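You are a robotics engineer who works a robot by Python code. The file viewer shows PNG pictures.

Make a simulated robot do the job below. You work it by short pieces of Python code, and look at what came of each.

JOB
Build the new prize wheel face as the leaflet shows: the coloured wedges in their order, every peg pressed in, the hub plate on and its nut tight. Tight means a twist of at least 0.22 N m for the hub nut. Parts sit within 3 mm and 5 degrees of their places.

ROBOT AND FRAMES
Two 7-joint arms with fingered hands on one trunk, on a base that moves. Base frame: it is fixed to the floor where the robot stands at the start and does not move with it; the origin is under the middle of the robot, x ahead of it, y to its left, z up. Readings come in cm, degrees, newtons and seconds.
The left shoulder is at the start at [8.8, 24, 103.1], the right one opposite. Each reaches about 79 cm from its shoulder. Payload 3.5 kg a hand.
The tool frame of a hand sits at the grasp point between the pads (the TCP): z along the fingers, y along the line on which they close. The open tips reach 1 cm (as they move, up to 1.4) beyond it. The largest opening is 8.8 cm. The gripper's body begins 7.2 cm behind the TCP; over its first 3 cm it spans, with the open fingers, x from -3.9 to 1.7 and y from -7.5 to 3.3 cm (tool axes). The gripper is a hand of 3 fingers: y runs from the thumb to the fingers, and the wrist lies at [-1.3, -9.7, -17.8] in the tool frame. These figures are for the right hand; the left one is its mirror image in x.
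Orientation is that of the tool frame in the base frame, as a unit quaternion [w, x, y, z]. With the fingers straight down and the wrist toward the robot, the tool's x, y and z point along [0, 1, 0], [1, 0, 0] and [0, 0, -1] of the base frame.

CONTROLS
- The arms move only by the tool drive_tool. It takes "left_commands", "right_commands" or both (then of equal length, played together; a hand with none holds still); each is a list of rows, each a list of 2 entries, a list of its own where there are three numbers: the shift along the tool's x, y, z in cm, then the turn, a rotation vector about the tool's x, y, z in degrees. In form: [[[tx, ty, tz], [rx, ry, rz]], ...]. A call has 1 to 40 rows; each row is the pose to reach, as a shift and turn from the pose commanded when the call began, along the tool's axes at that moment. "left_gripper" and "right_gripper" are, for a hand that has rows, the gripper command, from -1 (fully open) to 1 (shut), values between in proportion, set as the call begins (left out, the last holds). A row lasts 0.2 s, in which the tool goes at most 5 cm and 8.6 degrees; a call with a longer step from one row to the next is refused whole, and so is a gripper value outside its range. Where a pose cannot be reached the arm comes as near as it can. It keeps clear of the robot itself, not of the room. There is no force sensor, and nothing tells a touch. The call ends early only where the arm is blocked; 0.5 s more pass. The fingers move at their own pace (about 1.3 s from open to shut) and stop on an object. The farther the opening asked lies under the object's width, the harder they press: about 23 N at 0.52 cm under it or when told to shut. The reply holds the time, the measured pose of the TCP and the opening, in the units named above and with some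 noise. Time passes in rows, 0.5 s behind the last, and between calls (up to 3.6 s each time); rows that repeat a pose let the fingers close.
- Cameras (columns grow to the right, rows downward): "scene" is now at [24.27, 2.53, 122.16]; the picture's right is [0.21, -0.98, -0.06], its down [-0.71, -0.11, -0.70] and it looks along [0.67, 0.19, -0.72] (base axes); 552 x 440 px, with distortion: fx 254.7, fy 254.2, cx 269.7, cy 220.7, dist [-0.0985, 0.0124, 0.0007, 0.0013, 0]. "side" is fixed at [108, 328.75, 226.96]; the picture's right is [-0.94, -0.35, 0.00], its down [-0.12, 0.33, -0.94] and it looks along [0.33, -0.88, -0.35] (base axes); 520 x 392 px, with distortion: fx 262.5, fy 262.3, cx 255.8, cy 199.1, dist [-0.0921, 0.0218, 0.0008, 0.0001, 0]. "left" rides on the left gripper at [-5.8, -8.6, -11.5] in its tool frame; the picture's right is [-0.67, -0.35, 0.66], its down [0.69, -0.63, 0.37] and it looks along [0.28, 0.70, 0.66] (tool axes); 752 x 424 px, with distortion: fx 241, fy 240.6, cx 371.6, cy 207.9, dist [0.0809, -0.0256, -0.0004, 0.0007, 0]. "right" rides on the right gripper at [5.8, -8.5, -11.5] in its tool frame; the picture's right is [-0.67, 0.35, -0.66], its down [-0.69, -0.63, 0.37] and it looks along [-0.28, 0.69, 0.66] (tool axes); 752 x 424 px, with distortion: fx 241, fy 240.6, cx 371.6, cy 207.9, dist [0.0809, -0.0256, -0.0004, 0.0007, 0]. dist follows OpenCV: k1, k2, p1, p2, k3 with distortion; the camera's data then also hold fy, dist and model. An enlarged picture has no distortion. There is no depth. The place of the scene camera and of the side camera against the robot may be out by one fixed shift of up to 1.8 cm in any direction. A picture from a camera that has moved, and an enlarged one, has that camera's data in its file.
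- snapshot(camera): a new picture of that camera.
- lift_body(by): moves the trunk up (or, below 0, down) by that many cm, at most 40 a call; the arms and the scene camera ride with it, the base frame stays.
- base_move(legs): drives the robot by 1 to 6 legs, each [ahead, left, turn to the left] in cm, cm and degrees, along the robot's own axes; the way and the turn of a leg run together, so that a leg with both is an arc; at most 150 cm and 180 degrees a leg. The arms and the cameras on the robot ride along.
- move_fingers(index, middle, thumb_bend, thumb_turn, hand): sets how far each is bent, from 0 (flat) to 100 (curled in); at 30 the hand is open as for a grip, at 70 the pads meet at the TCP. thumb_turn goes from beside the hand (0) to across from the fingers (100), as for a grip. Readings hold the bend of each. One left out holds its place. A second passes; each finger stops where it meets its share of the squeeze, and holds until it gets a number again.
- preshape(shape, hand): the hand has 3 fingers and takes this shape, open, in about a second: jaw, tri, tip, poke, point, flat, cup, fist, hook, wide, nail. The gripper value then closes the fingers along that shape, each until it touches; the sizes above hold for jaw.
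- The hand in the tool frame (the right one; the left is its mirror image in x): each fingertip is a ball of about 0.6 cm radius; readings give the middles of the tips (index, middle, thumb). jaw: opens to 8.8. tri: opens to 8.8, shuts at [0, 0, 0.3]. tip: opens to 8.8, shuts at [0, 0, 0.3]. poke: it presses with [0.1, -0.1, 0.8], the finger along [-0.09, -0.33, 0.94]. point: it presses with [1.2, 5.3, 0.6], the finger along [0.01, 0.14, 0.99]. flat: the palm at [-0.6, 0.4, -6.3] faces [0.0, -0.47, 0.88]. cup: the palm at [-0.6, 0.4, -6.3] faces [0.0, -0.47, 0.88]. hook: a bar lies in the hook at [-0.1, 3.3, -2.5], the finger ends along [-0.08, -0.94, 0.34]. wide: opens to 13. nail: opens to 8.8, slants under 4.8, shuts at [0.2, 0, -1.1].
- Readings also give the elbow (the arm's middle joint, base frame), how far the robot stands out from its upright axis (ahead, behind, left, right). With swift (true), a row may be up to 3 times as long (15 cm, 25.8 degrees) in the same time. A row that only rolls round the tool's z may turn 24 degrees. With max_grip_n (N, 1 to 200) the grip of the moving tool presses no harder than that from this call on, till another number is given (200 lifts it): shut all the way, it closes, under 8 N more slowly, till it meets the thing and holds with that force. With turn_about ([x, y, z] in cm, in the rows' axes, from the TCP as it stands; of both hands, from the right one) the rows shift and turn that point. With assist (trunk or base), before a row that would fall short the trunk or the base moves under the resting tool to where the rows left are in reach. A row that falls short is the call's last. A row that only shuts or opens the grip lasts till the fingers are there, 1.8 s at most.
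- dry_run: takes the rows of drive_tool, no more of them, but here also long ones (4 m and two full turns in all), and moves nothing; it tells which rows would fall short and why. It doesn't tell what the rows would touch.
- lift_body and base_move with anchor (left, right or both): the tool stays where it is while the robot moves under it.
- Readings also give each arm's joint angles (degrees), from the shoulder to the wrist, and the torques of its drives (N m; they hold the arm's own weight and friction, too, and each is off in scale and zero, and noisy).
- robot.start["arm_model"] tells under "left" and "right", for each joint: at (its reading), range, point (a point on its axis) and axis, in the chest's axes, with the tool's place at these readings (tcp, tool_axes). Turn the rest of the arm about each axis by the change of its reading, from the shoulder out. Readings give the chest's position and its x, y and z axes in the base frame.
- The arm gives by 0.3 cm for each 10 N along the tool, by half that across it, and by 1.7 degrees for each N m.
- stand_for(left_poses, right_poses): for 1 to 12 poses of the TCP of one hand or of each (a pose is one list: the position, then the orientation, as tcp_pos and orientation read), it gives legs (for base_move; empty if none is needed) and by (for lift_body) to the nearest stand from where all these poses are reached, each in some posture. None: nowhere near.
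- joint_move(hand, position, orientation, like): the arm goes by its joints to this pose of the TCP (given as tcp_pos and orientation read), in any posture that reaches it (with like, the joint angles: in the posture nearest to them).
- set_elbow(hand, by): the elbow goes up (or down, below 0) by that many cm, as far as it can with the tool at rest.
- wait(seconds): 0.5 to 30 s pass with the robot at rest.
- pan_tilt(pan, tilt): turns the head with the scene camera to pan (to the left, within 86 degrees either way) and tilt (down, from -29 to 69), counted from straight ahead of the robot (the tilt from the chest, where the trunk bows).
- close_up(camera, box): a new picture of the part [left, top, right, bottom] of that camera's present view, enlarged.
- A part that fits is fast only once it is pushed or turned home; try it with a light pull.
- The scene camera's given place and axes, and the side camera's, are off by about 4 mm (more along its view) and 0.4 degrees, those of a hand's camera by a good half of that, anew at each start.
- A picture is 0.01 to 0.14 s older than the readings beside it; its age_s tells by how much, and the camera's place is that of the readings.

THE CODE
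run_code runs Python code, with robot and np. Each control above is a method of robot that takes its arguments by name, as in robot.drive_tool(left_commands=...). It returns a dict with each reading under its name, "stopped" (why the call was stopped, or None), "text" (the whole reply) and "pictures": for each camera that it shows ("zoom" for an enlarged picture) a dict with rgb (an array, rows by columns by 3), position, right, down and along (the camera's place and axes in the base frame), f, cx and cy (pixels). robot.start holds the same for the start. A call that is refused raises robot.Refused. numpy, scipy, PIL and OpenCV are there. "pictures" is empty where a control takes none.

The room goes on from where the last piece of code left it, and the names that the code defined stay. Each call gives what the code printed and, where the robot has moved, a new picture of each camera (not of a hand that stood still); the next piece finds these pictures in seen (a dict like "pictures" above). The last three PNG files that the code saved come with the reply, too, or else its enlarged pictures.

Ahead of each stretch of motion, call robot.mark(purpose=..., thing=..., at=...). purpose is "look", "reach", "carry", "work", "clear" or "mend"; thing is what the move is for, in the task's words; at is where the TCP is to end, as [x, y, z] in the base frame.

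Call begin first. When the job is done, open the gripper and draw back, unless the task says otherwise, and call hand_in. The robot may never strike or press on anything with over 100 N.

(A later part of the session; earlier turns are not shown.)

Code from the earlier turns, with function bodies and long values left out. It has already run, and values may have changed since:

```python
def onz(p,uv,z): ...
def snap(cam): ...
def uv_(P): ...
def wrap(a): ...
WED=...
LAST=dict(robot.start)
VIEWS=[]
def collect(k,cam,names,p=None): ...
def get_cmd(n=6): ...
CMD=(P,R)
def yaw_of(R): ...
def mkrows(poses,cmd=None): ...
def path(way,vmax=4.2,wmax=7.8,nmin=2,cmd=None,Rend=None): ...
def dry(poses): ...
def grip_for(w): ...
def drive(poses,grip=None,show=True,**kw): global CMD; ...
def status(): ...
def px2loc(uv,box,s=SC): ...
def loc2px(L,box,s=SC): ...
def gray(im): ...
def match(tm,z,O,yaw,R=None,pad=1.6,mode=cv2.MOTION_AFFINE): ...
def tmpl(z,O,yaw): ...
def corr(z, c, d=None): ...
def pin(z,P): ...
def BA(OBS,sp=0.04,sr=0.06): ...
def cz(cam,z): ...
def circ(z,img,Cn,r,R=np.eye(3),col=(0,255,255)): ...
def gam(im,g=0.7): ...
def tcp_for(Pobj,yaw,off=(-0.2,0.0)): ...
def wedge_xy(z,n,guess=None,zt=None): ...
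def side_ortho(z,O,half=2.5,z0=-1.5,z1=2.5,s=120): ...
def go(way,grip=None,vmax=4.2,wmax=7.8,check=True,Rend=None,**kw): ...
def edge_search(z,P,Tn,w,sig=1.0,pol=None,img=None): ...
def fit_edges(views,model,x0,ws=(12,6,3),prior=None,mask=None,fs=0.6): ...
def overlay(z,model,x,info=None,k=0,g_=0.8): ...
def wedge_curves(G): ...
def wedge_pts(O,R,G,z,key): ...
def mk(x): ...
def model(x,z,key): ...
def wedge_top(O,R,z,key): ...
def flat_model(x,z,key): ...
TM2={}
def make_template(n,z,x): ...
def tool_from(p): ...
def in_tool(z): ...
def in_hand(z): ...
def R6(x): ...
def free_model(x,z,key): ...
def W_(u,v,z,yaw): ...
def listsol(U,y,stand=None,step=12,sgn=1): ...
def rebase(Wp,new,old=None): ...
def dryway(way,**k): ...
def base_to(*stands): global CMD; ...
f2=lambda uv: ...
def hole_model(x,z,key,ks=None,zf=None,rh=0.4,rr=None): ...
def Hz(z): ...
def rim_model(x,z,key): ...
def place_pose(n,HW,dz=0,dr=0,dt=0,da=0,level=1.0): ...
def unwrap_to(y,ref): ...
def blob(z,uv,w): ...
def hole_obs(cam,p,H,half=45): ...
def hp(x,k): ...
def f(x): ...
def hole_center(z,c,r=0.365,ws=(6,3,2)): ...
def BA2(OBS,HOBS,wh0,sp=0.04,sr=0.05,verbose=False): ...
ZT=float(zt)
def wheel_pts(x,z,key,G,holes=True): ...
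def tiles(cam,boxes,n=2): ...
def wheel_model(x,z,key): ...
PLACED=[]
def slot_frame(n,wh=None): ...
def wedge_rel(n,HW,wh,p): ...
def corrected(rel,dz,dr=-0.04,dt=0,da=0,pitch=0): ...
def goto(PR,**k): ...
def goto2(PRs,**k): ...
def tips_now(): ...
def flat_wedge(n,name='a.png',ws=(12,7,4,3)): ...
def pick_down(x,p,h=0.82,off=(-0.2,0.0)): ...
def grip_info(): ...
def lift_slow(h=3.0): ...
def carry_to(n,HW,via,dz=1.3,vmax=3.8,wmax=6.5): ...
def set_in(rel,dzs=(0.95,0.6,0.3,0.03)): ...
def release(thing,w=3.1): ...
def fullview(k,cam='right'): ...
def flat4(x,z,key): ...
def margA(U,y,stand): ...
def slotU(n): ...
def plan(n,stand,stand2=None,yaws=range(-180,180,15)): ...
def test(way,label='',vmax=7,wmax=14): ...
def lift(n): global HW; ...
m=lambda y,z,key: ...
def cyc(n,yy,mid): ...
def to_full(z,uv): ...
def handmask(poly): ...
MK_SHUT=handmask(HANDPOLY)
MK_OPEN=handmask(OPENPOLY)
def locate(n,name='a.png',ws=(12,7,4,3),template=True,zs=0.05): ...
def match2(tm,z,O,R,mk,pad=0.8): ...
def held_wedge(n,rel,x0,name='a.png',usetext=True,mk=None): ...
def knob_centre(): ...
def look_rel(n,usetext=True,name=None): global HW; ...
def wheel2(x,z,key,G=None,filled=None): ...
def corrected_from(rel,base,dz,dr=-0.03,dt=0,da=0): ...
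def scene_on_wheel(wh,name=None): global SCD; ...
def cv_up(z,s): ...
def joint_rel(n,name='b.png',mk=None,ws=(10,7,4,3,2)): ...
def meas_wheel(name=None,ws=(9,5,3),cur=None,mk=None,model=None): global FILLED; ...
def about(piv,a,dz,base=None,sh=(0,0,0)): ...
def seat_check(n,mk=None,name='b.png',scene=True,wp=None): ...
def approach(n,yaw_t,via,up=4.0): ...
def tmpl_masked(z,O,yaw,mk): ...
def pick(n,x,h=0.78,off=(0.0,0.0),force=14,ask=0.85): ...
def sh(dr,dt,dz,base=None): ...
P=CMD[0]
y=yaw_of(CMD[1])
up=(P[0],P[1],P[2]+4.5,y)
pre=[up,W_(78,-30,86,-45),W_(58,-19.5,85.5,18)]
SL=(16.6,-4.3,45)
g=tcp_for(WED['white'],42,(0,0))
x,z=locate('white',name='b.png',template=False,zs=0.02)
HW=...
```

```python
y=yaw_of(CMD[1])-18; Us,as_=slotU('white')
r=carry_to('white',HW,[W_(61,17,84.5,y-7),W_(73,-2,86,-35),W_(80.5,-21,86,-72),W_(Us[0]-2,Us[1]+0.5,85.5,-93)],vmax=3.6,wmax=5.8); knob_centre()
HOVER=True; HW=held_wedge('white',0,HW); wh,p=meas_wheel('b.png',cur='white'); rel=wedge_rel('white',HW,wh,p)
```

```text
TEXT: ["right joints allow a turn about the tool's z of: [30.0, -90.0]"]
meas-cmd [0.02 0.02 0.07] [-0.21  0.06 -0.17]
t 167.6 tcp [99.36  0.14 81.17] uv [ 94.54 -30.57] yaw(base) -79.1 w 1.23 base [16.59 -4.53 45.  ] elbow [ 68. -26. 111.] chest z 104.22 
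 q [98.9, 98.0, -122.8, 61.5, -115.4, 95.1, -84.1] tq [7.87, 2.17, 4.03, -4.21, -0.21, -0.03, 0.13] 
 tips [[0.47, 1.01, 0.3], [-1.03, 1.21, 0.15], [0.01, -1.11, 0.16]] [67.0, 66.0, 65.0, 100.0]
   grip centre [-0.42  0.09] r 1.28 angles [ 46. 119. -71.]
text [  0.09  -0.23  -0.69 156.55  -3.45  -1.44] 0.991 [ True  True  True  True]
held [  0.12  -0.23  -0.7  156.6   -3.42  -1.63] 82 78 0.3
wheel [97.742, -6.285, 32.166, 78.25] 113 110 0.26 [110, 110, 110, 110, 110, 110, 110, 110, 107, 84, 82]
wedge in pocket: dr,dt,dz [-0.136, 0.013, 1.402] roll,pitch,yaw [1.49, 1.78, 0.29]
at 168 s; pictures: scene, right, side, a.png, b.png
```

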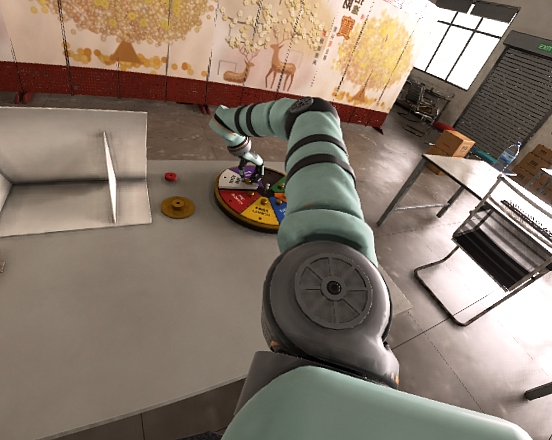

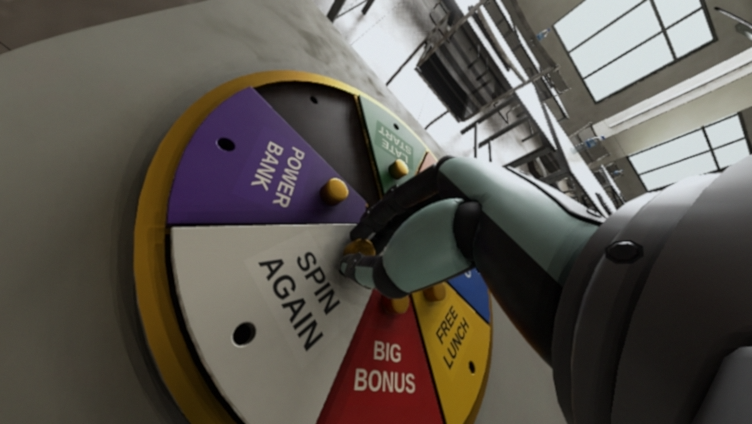

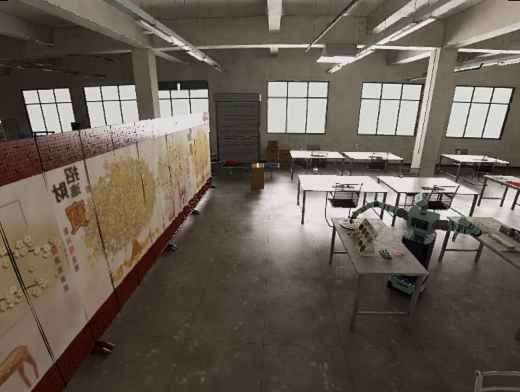

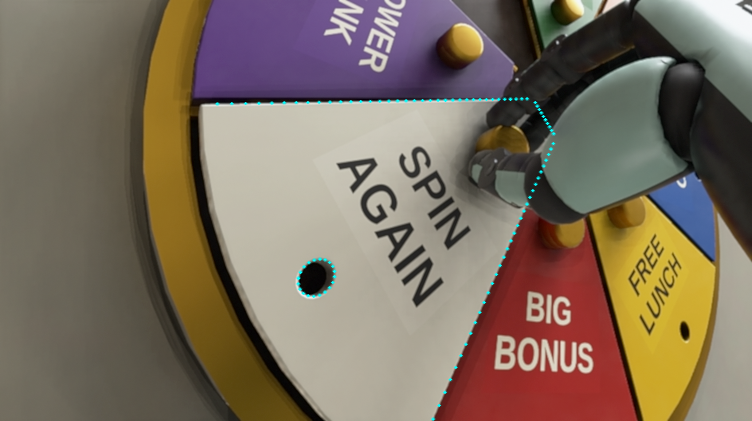

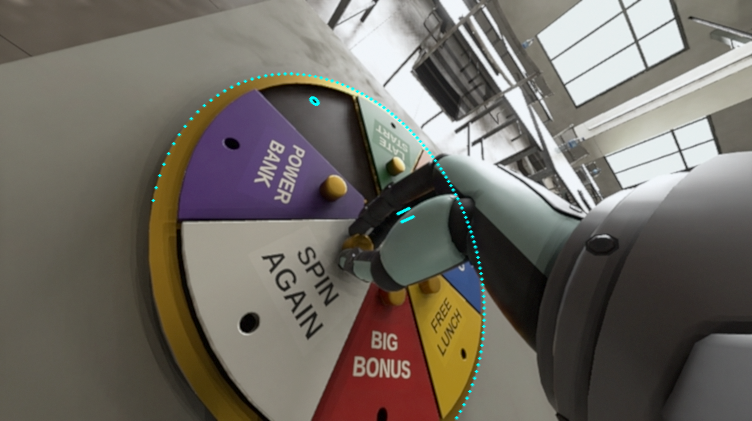

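```python
_=seat_check('purple',scene=False,wp=(wh,p)); _=seat_check('red',scene=False,wp=(wh,p))
rel2=joint_rel('white',ws=(6,4,3,2))
```

```text
seat purple dr,dt,dz [0.024, -0.071, 0.128] roll,pitch,yaw [0.32, 0.04, 0.14] 111 106 0.29 cc 0.99
seat red dr,dt,dz [-0.152, 0.099, 0.046] roll,pitch,yaw [-0.03, -0.01, 0.09] 38 37 0.09 cc 0.99
wheel [97.743, -6.286, 32.158, 78.249] 113 110 0.26 [110, 110, 110, 110, 110, 110, 110, 110, 107, 83, 82]
wedge in pocket: dr,dt,dz [-0.136, 0.015, 1.404] roll,pitch,yaw [1.49, 1.78, 0.3]
scene on wheel [ 0.14  0.38 -0.19  0.06  0.04  0.01] 119 114 0.29
joint [-0.01 -0.   -0.01 -0.12  0.25 -0.08] 202 191 0.4
joint: dr,dt,dz [-0.141, 0.02, 1.391] roll,pitch,yaw [1.71, 1.95, 0.22]
at 168 s; pictures: b.png, a.png
```

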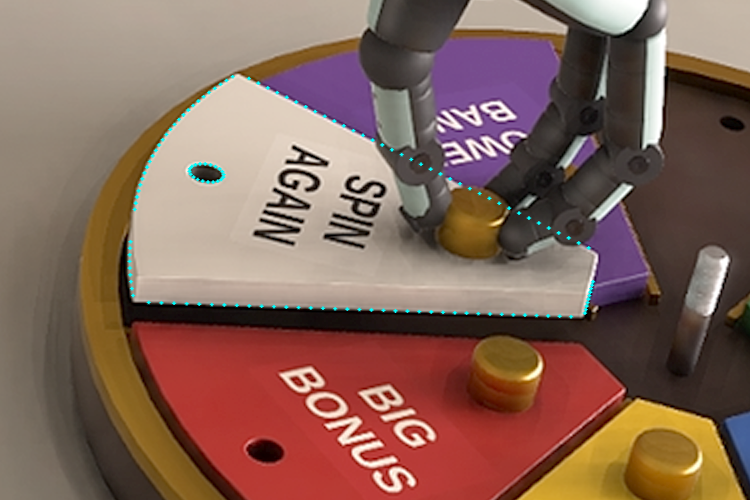

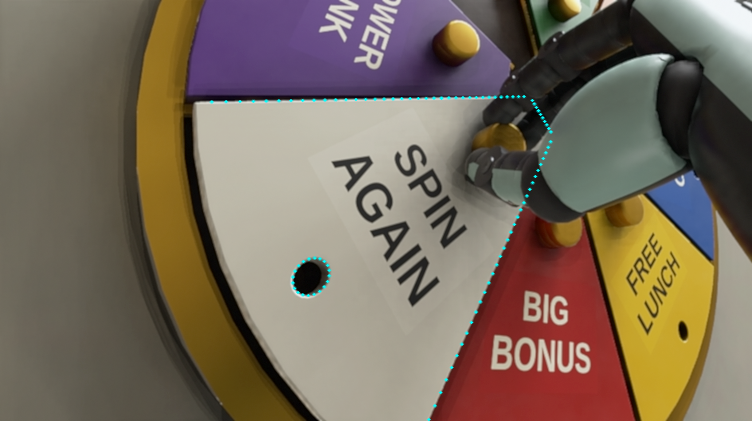

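```python
r=drive([corrected(rel2,d,dr=-0.10) for d in (1.25,0.95,0.62,0.35,0.08)],show=False); print(np.array(LAST['right_tcp_pos'])-CMD[0]); knob_centre()
HOVER=False; wp=meas_wheel(cur='white'); _=seat_check('purple',scene=False,wp=wp); rel=seat_check('white',wp=wp)
```

```text
TEXT: ["right joints allow a turn about the tool's z of: [30.0, -90.0]"]
[-0.14  0.01  0.22]
   grip centre [-0.32  0.07] r 1.22 angles [ 50. 120. -75.]
wheel [97.792, -6.322, 32.214, 78.414] 106 106 0.3 [106, 106, 106, 106, 106, 106, 106, 106, 106, 106, 80]
seat purple dr,dt,dz [0.022, -0.049, 0.11] roll,pitch,yaw [0.12, -0.01, 0.23] 130 127 0.32 cc 0.99
scene on wheel [ 0.03  0.42 -0.3   0.04  0.08  0.  ] 120 114 0.31
seat white dr,dt,dz [-0.116, 0.01, -0.069] roll,pitch,yaw [-1.49, -1.36, 1.01] 152 124 0.53 cc 0.99
at 169 s; pictures: scene, right, side, a.png, b.png
```

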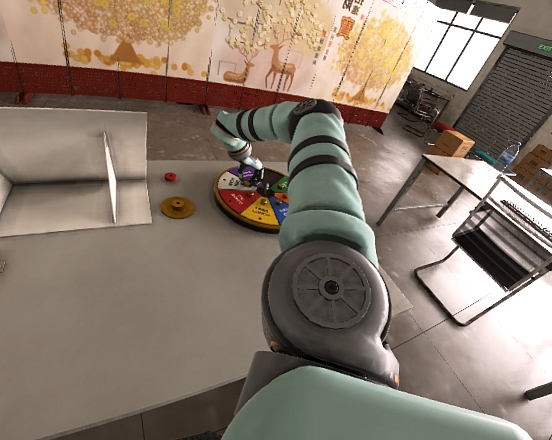

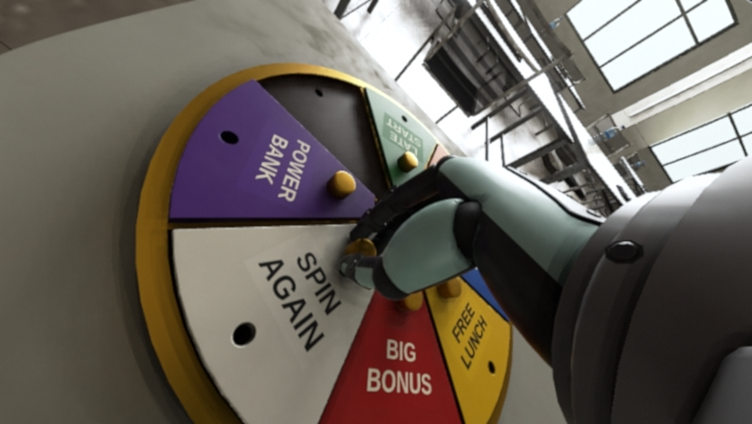

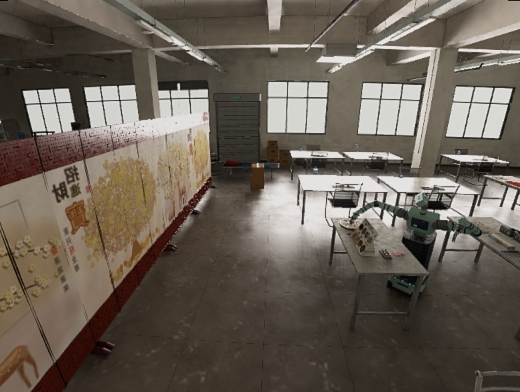

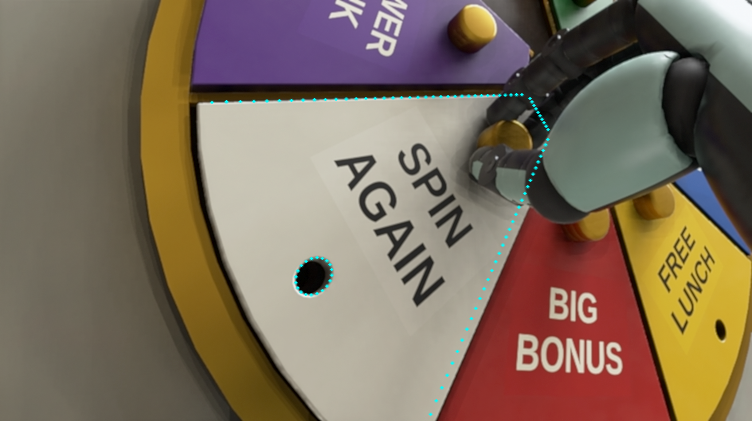

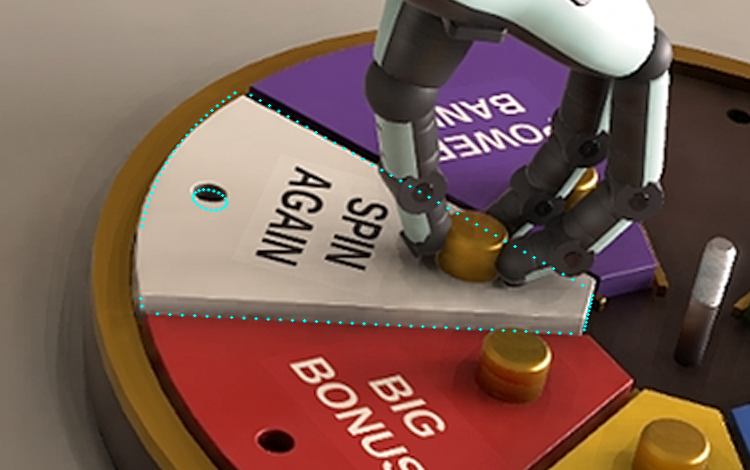

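```python
HW=held_wedge('white',0,HW); rel2=joint_rel('white',ws=(6,4,3,2))
```

```text
text [  0.06  -0.27  -0.6  156.18  -5.95  -1.48] 0.991 [ True  True  True  True]
held [  0.1   -0.27  -0.61 156.24  -6.03  -1.78] 81 76 0.28
wheel [97.792, -6.322, 32.214, 78.414] 106 106 0.29 [106, 106, 106, 106, 106, 106, 106, 106, 106, 106, 79]
wedge in pocket: dr,dt,dz [-0.085, 0.123, 0.388] roll,pitch,yaw [1.93, 0.92, -0.1]
scene on wheel [ 0.04  0.41 -0.31  0.04  0.07  0.  ] 120 114 0.31
joint [-0.03  0.02  0.21 -0.59  1.76 -0.34] 179 156 0.57
joint: dr,dt,dz [-0.073, 0.154, 0.594] roll,pitch,yaw [3.51, 1.88, -0.44]
at 169 s; pictures: b.png, a.png
```

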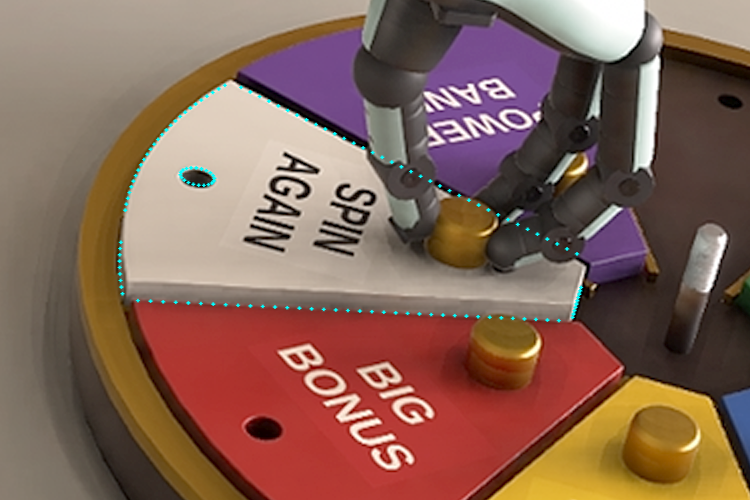

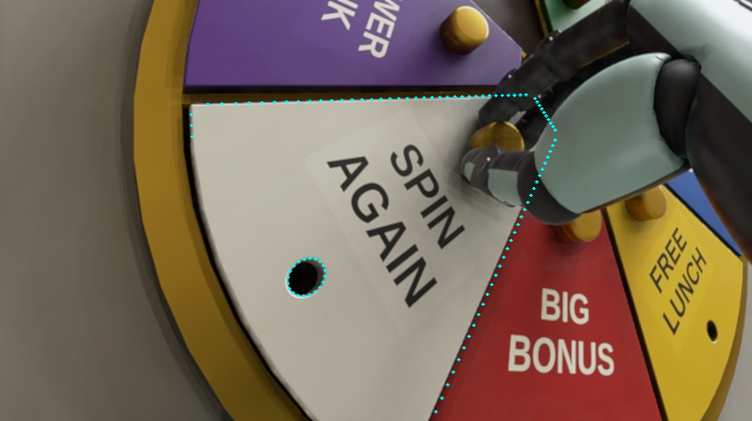

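```python
robot.mark(purpose='work',thing='white wedge',at=[float(v) for v in CMD[0]])
Ow,Rw,Os,Rs=rel2
r=drive([sh(0.0,-0.08,0.18),sh(0.02,-0.23,0.14),sh(0.03,-0.25,0.03),sh(0.02,-0.17,-0.04)],show=False); print(np.array(LAST['right_tcp_pos'])-CMD[0]); knob_centre()
HW=held_wedge('white',0,HW); wp=meas_wheel(cur='white'); rel=wedge_rel('white',HW,*wp); rel=seat_check('white',wp=wp)
```

```text
TEXT: ["right joints allow a turn about the tool's z of: [30.0, -90.0]"]
[0.06 0.14 0.08]
   grip centre [-0.32  0.07] r 1.22 angles [ 50. 120. -75.]
text [  0.06  -0.28  -0.63 156.38  -3.77  -1.59] 0.991 [ True  True  True  True]
held [  0.08  -0.28  -0.64 156.44  -3.67  -1.86] 81 77 0.32
wheel [97.733, -6.376, 32.212, 78.258] 106 105 0.3 [105, 105, 105, 105, 105, 105, 105, 82, 79, 76, 76]
wedge in pocket: dr,dt,dz [0.04, -0.073, 0.117] roll,pitch,yaw [-0.25, -0.01, 0.2]
scene on wheel [ 0.14  0.48 -0.17  0.05  0.06  0.01] 119 114 0.28
seat white dr,dt,dz [0.032, -0.075, 0.103] roll,pitch,yaw [0.02, -0.02, 0.14] 201 193 0.27 cc 0.99
at 170 s; pictures: scene, side, a.png, b.png
```

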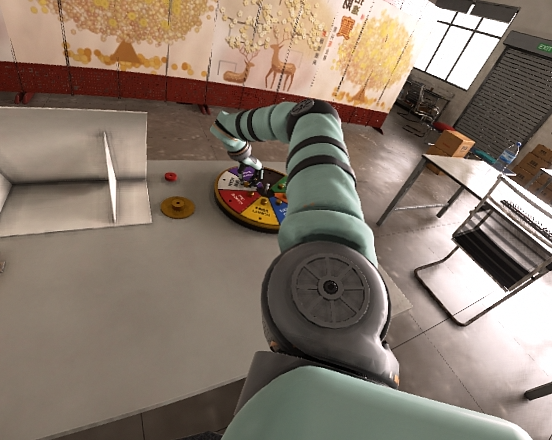

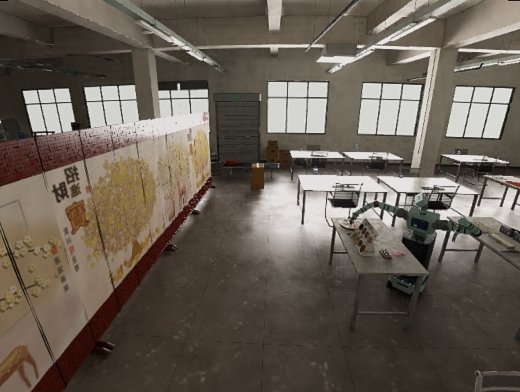

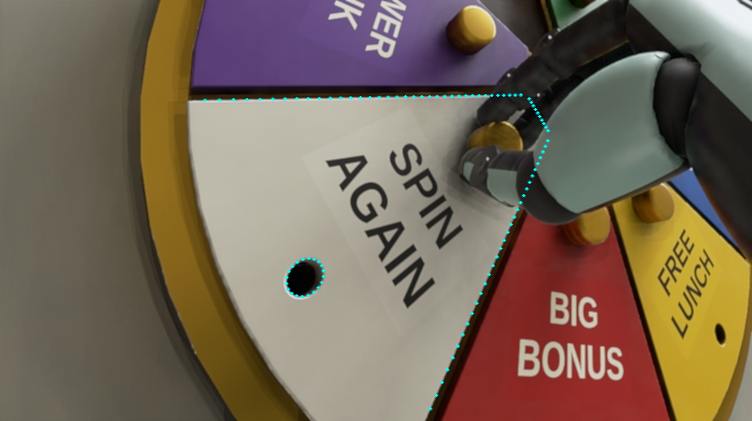

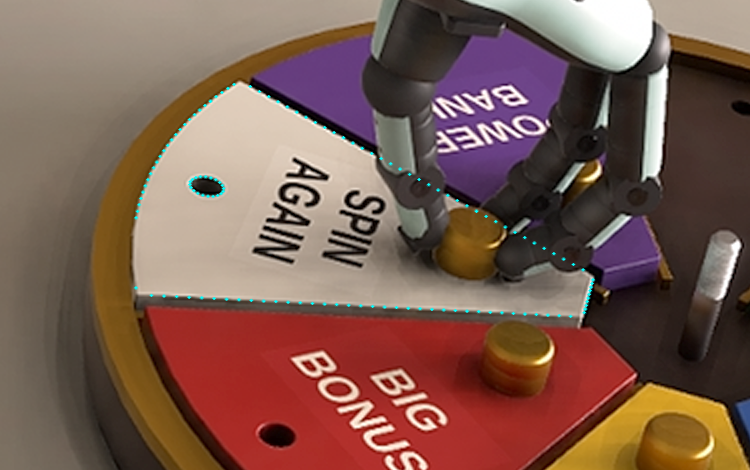

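```python
zz=cz('right',[v[3] for v in VIEWS if v[:3]==(10,'right','pink')][0]); xg,info=fit_edges([zz],flat4,[*WED['pink'],ZT],ws=(20,12,6,4,3),prior=lambda y:[(y[3]-ZT)/0.01]); print(xg,info['n'],info['inl'])
if info['inl']>0.7*info['n']: WED['pink']=tuple(xg[:3])
r=release('white wedge',2.7); PLACED.append('white')
r=approach('pink',round(WED['pink'][2]-18-11),[W_(80.5,-21,86,-72),W_(69,6,86,-40)],up=4.5)
x,z=locate('pink',ws=(18,12,7,4,3),template=False,zs=0.02)
```

```text
[42.86 49.49 11.27 78.01] 108 93
TEXT: ["right joints allow a turn about the tool's z of: [30.0, -90.0]"]
z 79.91 cmd 79.76 w 2.81 [[0.49, 2.05, 0.36], [-0.83, 2.04, 0.3], [0.02, -2.07, 0.21]] [57.0, 58.0, 56.0, 100.0]
TEXT: ["right joints allow a turn about the tool's z of: [250.0, -120.0]"]
meas-cmd [ 0.07  0.06 -0.12] [-0.16  0.    0.  ]
t 176.9 tcp [42.93 49.55 80.68] uv [56.14 33.86] yaw(base) 0.0 w 3.08 base [16.59 -4.53 45.  ] elbow [ 59.  11. 109.] chest z 104.2 
 q [115.1, 21.1, -98.0, 80.5, -140.1, 122.1, -77.0] tq [16.72, 2.89, 5.95, -1.65, -0.12, -0.03, 0.1] 
 tips [[0.5, 2.13, 0.37], [-0.91, 2.12, 0.4], [-0.02, -2.18, 0.18]] [56.0, 56.0, 54.0, 100.0]
pink [41.9  49.38 11.5  77.11] 46 34 0.42
at 177 s; pictures: scene, right, side, a.png
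```

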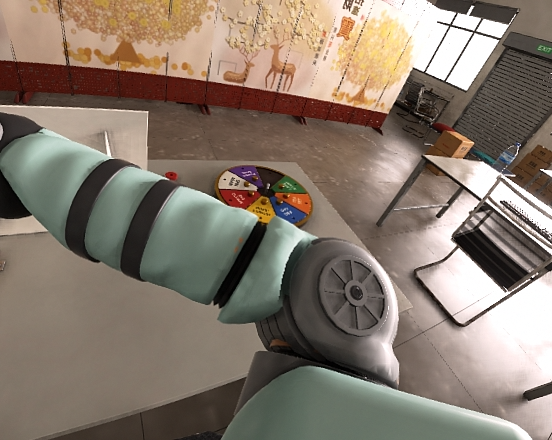

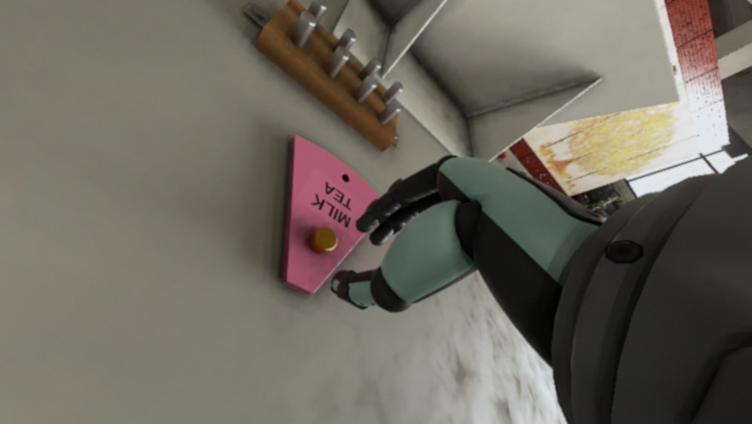

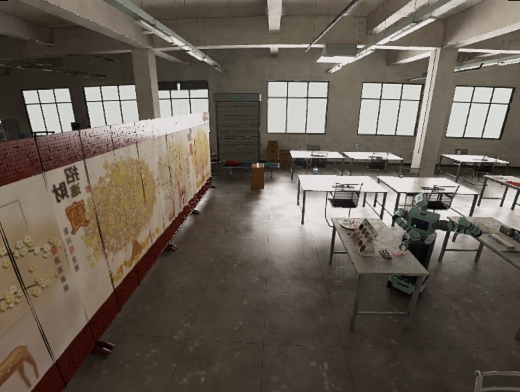

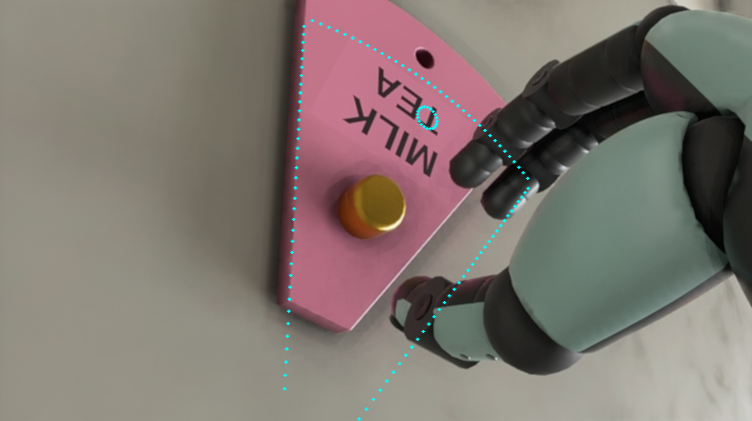

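```python
import inspect
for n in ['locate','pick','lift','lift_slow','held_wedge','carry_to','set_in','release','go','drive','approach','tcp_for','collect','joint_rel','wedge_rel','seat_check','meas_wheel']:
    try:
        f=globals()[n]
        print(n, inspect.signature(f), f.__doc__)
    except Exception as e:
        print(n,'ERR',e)
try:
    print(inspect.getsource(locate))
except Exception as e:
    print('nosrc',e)
print(WED['pink'], WED.keys())
s=snap('right'); 
from PIL import Image
Image.fromarray(s['rgb']).save('r.png')
print(CMD)
```

```text
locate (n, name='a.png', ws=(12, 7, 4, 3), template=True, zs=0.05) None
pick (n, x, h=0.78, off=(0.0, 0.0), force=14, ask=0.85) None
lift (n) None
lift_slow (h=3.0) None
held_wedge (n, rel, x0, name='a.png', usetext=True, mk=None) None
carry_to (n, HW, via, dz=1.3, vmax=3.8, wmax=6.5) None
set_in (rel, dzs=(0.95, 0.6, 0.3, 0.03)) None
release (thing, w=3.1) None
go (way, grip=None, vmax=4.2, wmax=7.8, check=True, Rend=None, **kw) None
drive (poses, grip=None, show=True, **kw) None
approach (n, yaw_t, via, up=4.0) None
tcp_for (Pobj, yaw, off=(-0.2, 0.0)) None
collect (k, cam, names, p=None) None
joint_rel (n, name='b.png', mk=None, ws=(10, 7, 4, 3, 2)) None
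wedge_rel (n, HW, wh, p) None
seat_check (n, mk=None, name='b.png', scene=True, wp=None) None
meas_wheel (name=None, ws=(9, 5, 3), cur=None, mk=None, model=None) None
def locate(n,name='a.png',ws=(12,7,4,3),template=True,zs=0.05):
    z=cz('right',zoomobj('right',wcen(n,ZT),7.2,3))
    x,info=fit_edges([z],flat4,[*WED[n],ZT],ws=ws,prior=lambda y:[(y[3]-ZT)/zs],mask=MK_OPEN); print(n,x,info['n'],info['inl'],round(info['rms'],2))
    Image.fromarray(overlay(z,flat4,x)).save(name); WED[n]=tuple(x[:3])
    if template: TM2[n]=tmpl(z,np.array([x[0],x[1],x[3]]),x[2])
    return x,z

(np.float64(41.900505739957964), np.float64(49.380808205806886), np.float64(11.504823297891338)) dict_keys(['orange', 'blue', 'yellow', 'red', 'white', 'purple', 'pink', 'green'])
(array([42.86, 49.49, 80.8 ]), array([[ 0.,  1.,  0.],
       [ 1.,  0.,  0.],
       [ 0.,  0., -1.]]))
at 177 s; pictures: r.png
```

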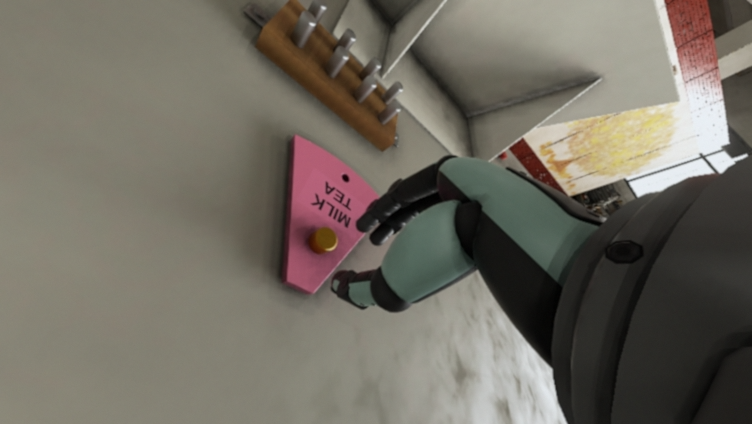

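```python
Image.new('RGB',(8,8)).save('t.png')
```

```text
at 177 s; pictures: t.png
```

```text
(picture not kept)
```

```python
Image.new('RGB',(8,8)).save('t.png')
```

```text
at 177 s; pictures: t.png
```

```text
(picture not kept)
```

```python
pc=cz('right',snap('right'))
K=onz(pc,[324,238],ZT+1.1); Hh=onz(pc,[345,178],ZT)
print(K,Hh,np.linalg.norm((Hh-K)[:2]),np.degrees(np.arctan2(*(Hh-K)[1::-1])))
WED['pink']=(K[0],K[1],np.degrees(np.arctan2(*(Hh-K)[1::-1])))
x,z=locate('pink',template=False,zs=0.02)
collect(40,'right',['pegs'])
print(VIEWS.keys() if hasattr(VIEWS,'keys') else len(VIEWS))
```

```text
[43.82 51.   78.21] [50.91 52.23 77.11] 7.197547944863781 9.841404909194026
pink [43.95 50.83 11.37 77.21] 113 110 0.3
80
at 177 s; pictures: a.png
```

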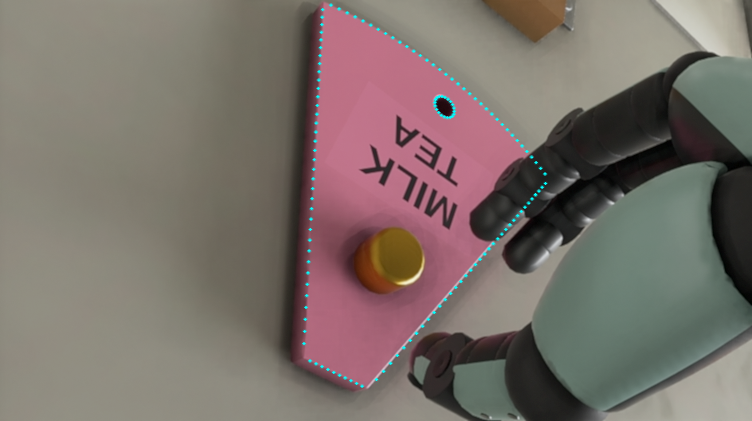

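```python
TM2['pink']=tmpl_masked(z,np.array([x[0],x[1],x[3]]),x[2],MK_OPEN)
print('HW prev',HW)
robot.mark(purpose='reach',thing='pink wedge',at=[float(x[0]),float(x[1]),77.9])
ok=pick('pink',x); print(ok); status()
```

```text
HW prev [  0.08  -0.28  -0.64 156.44  -3.67  -1.86]
z by sight 77.98 by readings 78.01
TEXT: ["right joints allow a turn about the tool's z of: [60.0, -120.0]"]
z 78.03 cmd 77.99 w 3.08 [[0.5, 2.13, 0.37], [-0.91, 2.12, 0.4], [-0.02, -2.18, 0.18]] [56.0, 56.0, 54.0, 100.0]
pink [43.94 50.9  11.49 77.19] 85 80 0.37
knob in tool [ 0.01 -0.03  0.8 ]
TEXT: ["right joints allow a turn about the tool's z of: [60.0, -120.0]"]
z 77.92 cmd 77.99 w 1.41 [[0.5, 1.24, 0.31], [-1.01, 1.02, 0.2], [0.01, -1.23, 0.25]] [65.0, 67.0, 63.0, 100.0]
   grip centre [-0.1   0.08] r 1.31 angles [ 63. 134. -85.]
TEXT: ["right joints allow a turn about the tool's z of: [70.0, -120.0]"]
z 81.03 cmd 80.99 w 1.4 [[0.5, 1.24, 0.31], [-0.88, 1.0, 0.19], [-0.01, -1.1, 0.19]] [65.0, 67.0, 64.0, 100.0]
   grip centre [-0.02  0.13] r 1.23 angles [ 65. 135. -90.]
True
t 180.8 tcp [43.98 50.78 81.03] uv [57.52 34.7 ] yaw(base) 0.0 w 1.4 base [16.59 -4.53 45.  ] elbow [ 59.  12. 109.] chest z 104.2 
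 q [115.5, 20.8, -98.9, 76.8, -138.8, 120.0, -79.2] tq [17.37, 2.81, 5.89, -2.29, -0.21, 0.0, 0.11] 
 tips [[0.5, 1.24, 0.31], [-0.88, 1.0, 0.19], [-0.01, -1.1, 0.19]] [65.0, 67.0, 64.0, 100.0]
at 181 s; pictures: scene, right, side, a.png
```

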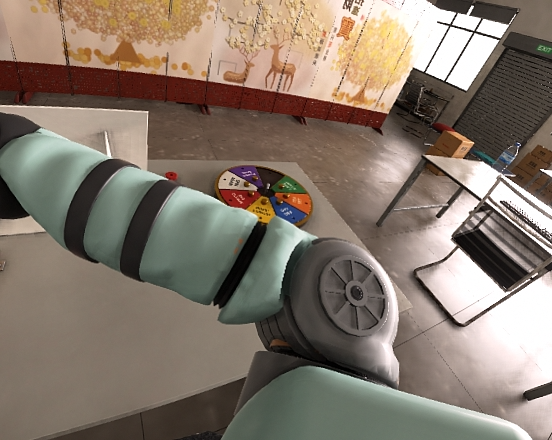

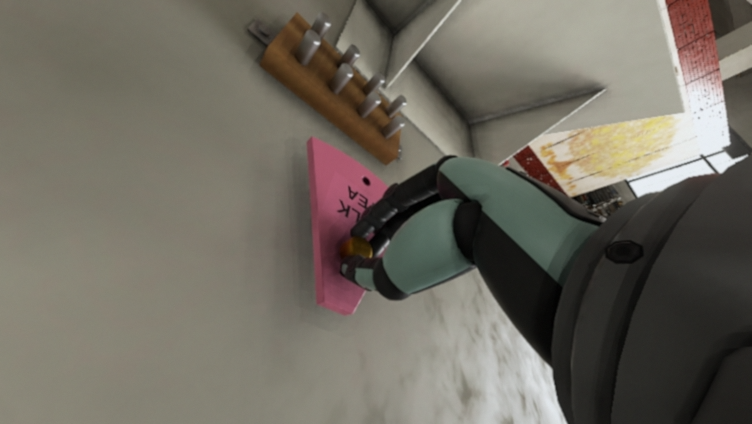

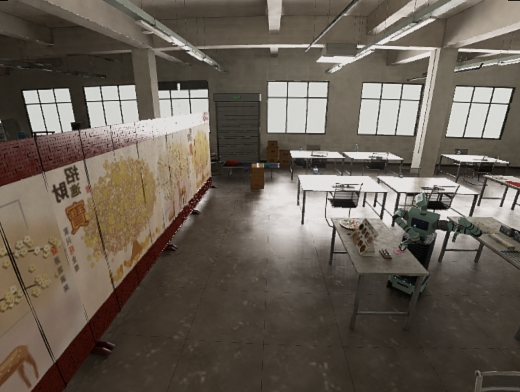

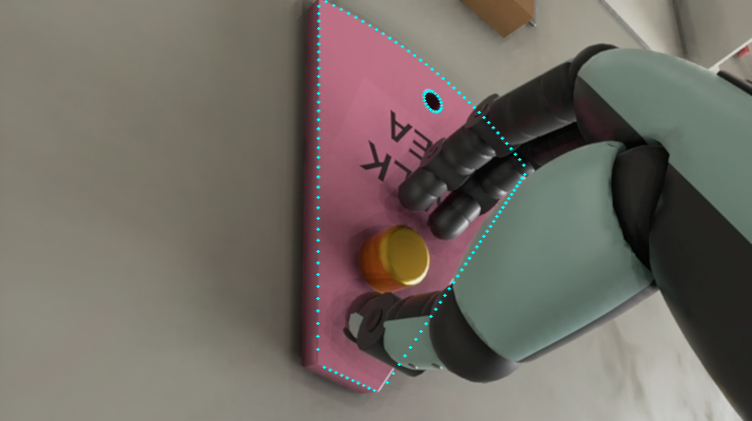

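```python
collect(41,'right',['pegs']); collect(41,'scene',['pegs'])
HW=held_wedge('pink',0,HW)
P,R=place_pose('pink',HW,dz=1.3); print(uv_(P),yaw_of(R)-18, 'now',uv_(CMD[0]),yaw_of(CMD[1])-18)
yt=yaw_of(R)-18
via=[W_(62,24,85,-22),W_(69,6,86,-28),W_(80,-21,86.5,yt+4)]
test(via+[(P[0],P[1],P[2]+2.8,yt+18),(*P,yt+18)],'carry')
```

```text
text [ 0.2   0.01 -0.8  13.81 -1.54  3.77] 0.992 [False  True False  True]
held [ 0.27 -0.01 -0.91 13.86 -1.34  3.54] 101 89 0.43
[ 96.35 -39.27  81.28] -44.69263469129085 now [57.47 34.84 80.99] -18.0
carry 14 every row is in reach
at 181 s; pictures: scene, side, a.png
```

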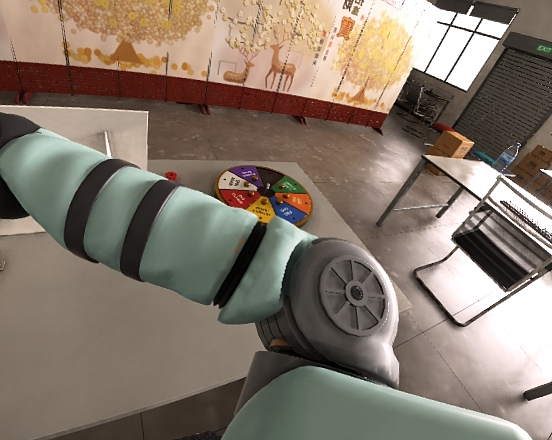

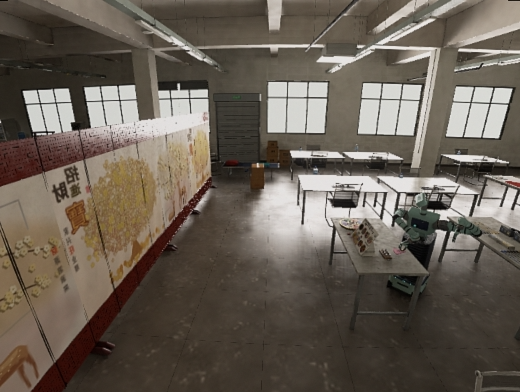

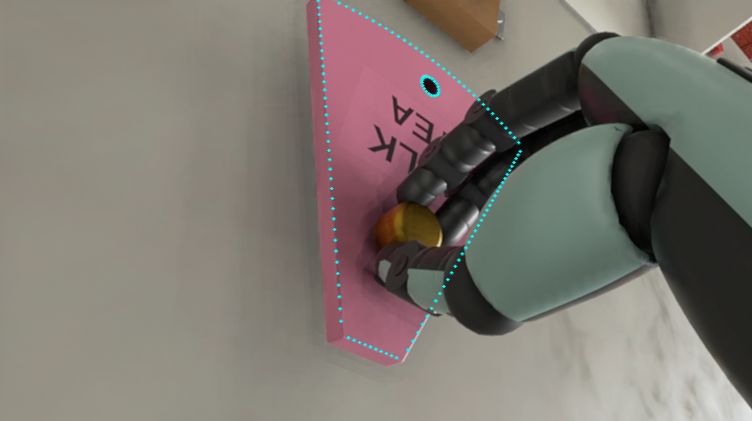

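```python
robot.mark(purpose='carry',thing='pink wedge',at=[float(P[0]),float(P[1]),80.0])
r=carry_to('pink',HW,via,vmax=3.3,wmax=5.5)
HOVER=True
HW=held_wedge('pink',0,HW)
rel=joint_rel('pink')
```

```text
TEXT: ["right joints allow a turn about the tool's z of: [60.0, -30.0]"]
meas-cmd [-0.15  0.09  0.04] [-0.09 -0.03 -0.11]
t 187.5 tcp [103.62  -7.48  81.32] uv [ 96.24 -39.13] yaw(base) -26.8 w 1.24 base [16.59 -4.53 45.  ] elbow [ 62. -34. 112.] chest z 104.03 
 q [96.5, 116.9, -124.0, 73.8, -118.3, 48.3, -107.2] tq [3.42, 1.77, 5.06, -4.08, -0.11, -0.27, 0.12] 
 tips [[0.5, 1.24, 0.31], [-0.92, 0.94, 0.22], [0.07, -1.09, 0.21]] [65.0, 68.0, 64.0, 100.0]
text [ 0.17  0.08 -0.87 11.44 -2.23  5.17] 0.992 [False  True False  True]
held [ 0.14  0.11 -0.81 11.26 -2.35  5.56] 106 99 0.33
wheel [97.714, -6.273, 32.208, 78.409] 91 70 0.62 [70, 70, 70, 70, 70, 70, 70, 70, 46, 46, 40]
wedge in pocket: dr,dt,dz [-0.252, 0.122, 1.463] roll,pitch,yaw [-0.65, 2.07, -2.69]
scene on wheel [ 0.18  0.36 -0.34  0.06  0.04  0.  ] 151 147 0.24
joint [-0.01  0.03  0.04  0.03  0.13 -0.06] 211 193 0.47
joint: dr,dt,dz [-0.265, 0.15, 1.5] roll,pitch,yaw [-0.65, 2.2, -2.75]
at 188 s; pictures: scene, right, side, b.png, a.png
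```

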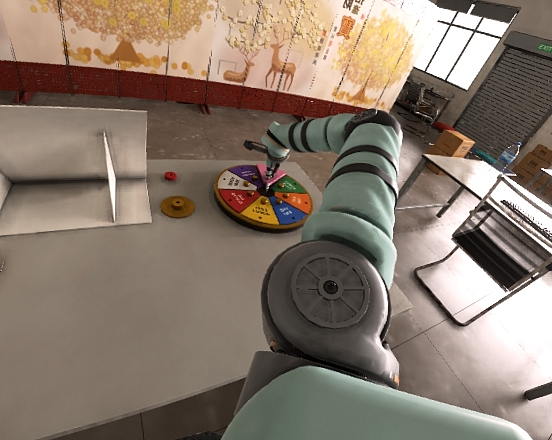

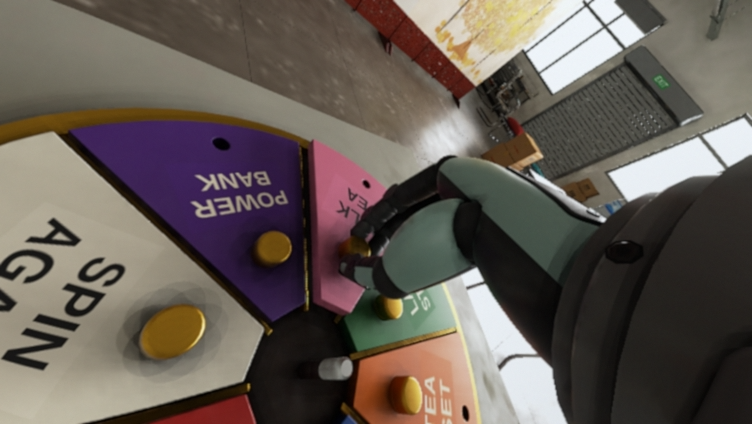

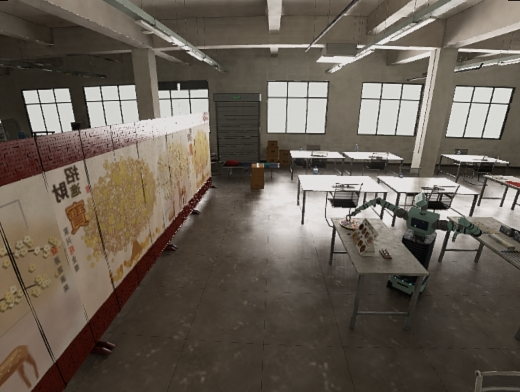

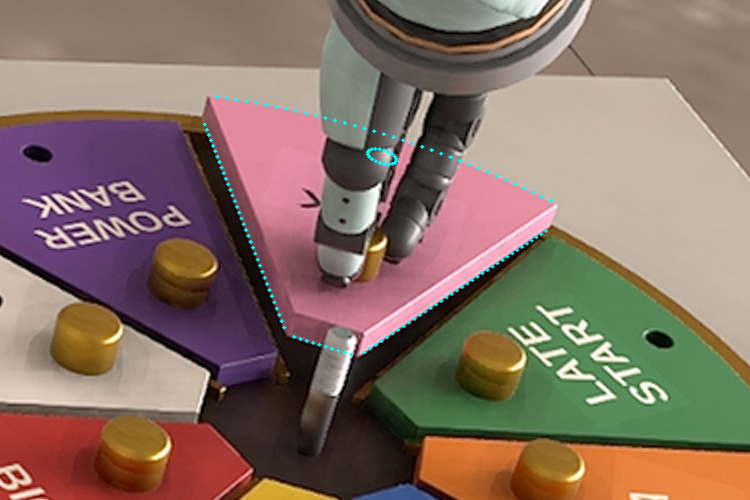

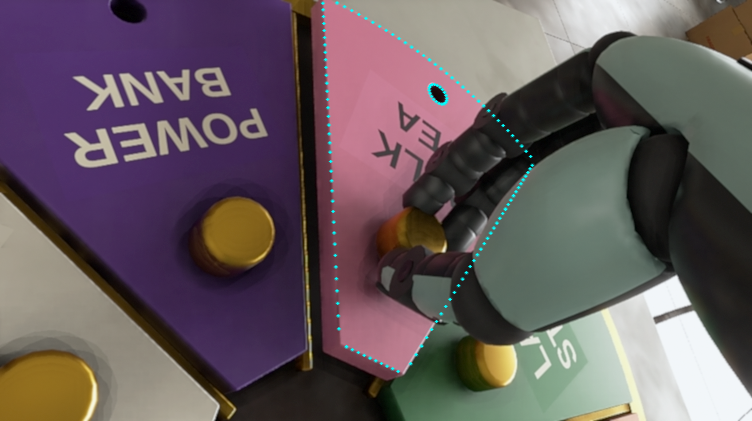

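```python
r=set_in(rel,(1.25,0.95,0.62,0.35,0.08)); grip_info()
HW=held_wedge('pink',0,HW)
rel=joint_rel('pink')
```

```text
TEXT: ["right joints allow a turn about the tool's z of: [70.0, -20.0]"]
z 79.95 cmd 79.86 w 1.24 [[0.5, 1.24, 0.31], [-0.92, 0.94, 0.22], [0.07, -1.09, 0.21]] [65.0, 68.0, 64.0, 100.0]
text [ 0.13  0.1  -0.81 11.22 -2.29  5.53] 0.993 [False  True False  True]
held [ 0.11  0.13 -0.76 11.05 -2.5   5.64] 106 106 0.31
wheel [97.857, -6.246, 32.208, 78.326] 95 83 0.4 [83, 83, 83, 82, 82, 82, 82, 75, 57, 28, 27]
wedge in pocket: dr,dt,dz [0.041, 0.008, 0.106] roll,pitch,yaw [-0.06, -0.05, -0.14]
scene on wheel [ 0.03  0.34 -0.26  0.06  0.05  0.  ] 158 154 0.19
joint [-0.2   0.25  0.46 -0.38  2.11 -1.3 ] 177 135 0.7
joint: dr,dt,dz [-0.208, 0.207, 0.564] roll,pitch,yaw [-0.9, 1.92, -1.43]
at 189 s; pictures: scene, right, side, b.png, a.png
```

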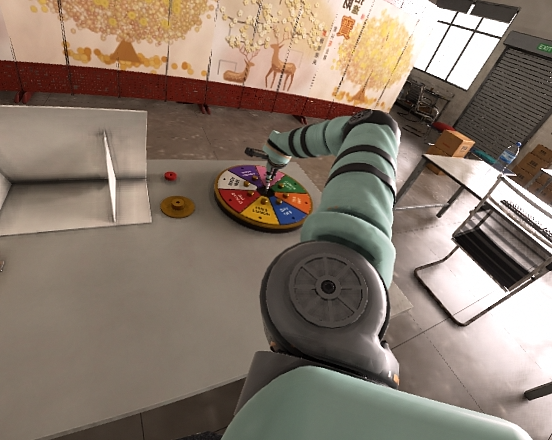

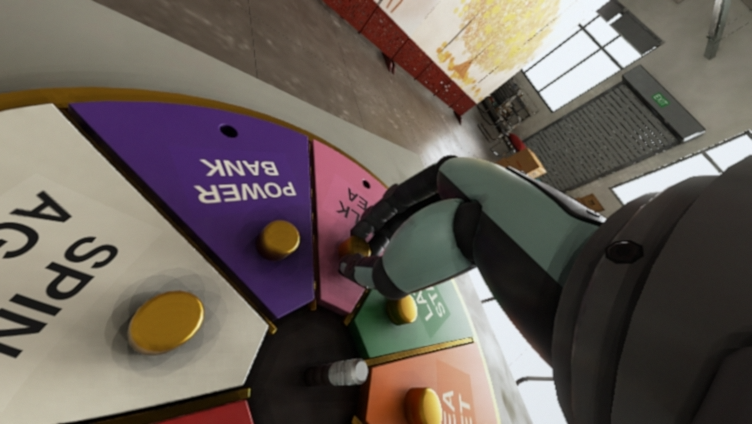

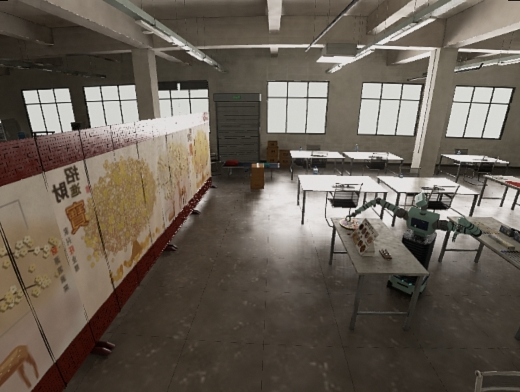

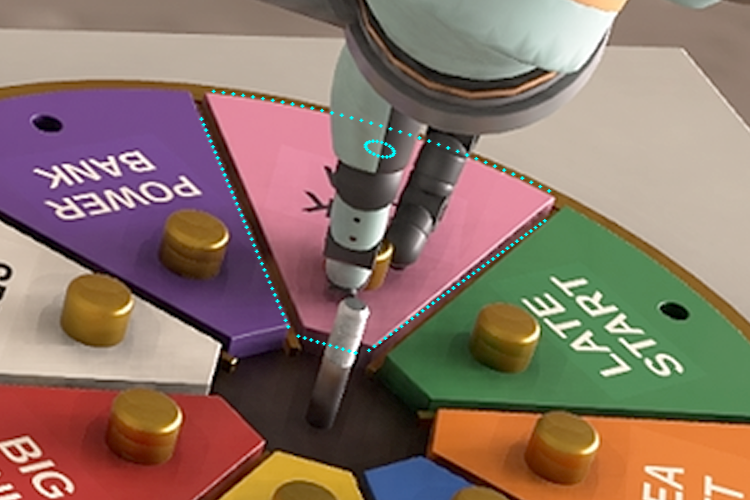

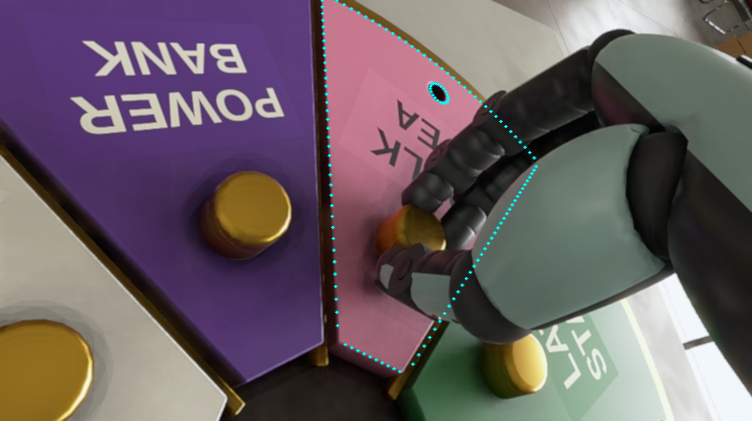

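```python
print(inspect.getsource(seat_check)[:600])
HOVER=False
rel=seat_check('pink',mk=MK_SHUT)
```

```text
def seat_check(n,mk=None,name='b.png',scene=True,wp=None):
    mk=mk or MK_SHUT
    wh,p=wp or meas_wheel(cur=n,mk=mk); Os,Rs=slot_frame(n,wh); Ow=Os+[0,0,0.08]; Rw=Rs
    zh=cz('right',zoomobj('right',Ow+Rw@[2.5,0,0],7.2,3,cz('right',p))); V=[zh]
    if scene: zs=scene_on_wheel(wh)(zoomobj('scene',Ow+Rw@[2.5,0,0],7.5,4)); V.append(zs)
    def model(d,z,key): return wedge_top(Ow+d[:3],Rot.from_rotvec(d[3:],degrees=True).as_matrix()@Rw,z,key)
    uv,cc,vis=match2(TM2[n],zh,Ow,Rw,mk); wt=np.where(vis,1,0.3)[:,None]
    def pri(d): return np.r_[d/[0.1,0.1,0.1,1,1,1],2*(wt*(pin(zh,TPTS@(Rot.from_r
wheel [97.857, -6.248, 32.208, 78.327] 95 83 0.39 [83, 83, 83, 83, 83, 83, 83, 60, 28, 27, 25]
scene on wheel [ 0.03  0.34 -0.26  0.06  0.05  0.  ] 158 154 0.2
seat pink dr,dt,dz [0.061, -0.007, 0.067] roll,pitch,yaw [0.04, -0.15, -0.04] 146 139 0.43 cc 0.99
at 189 s; pictures: a.png, b.png
```

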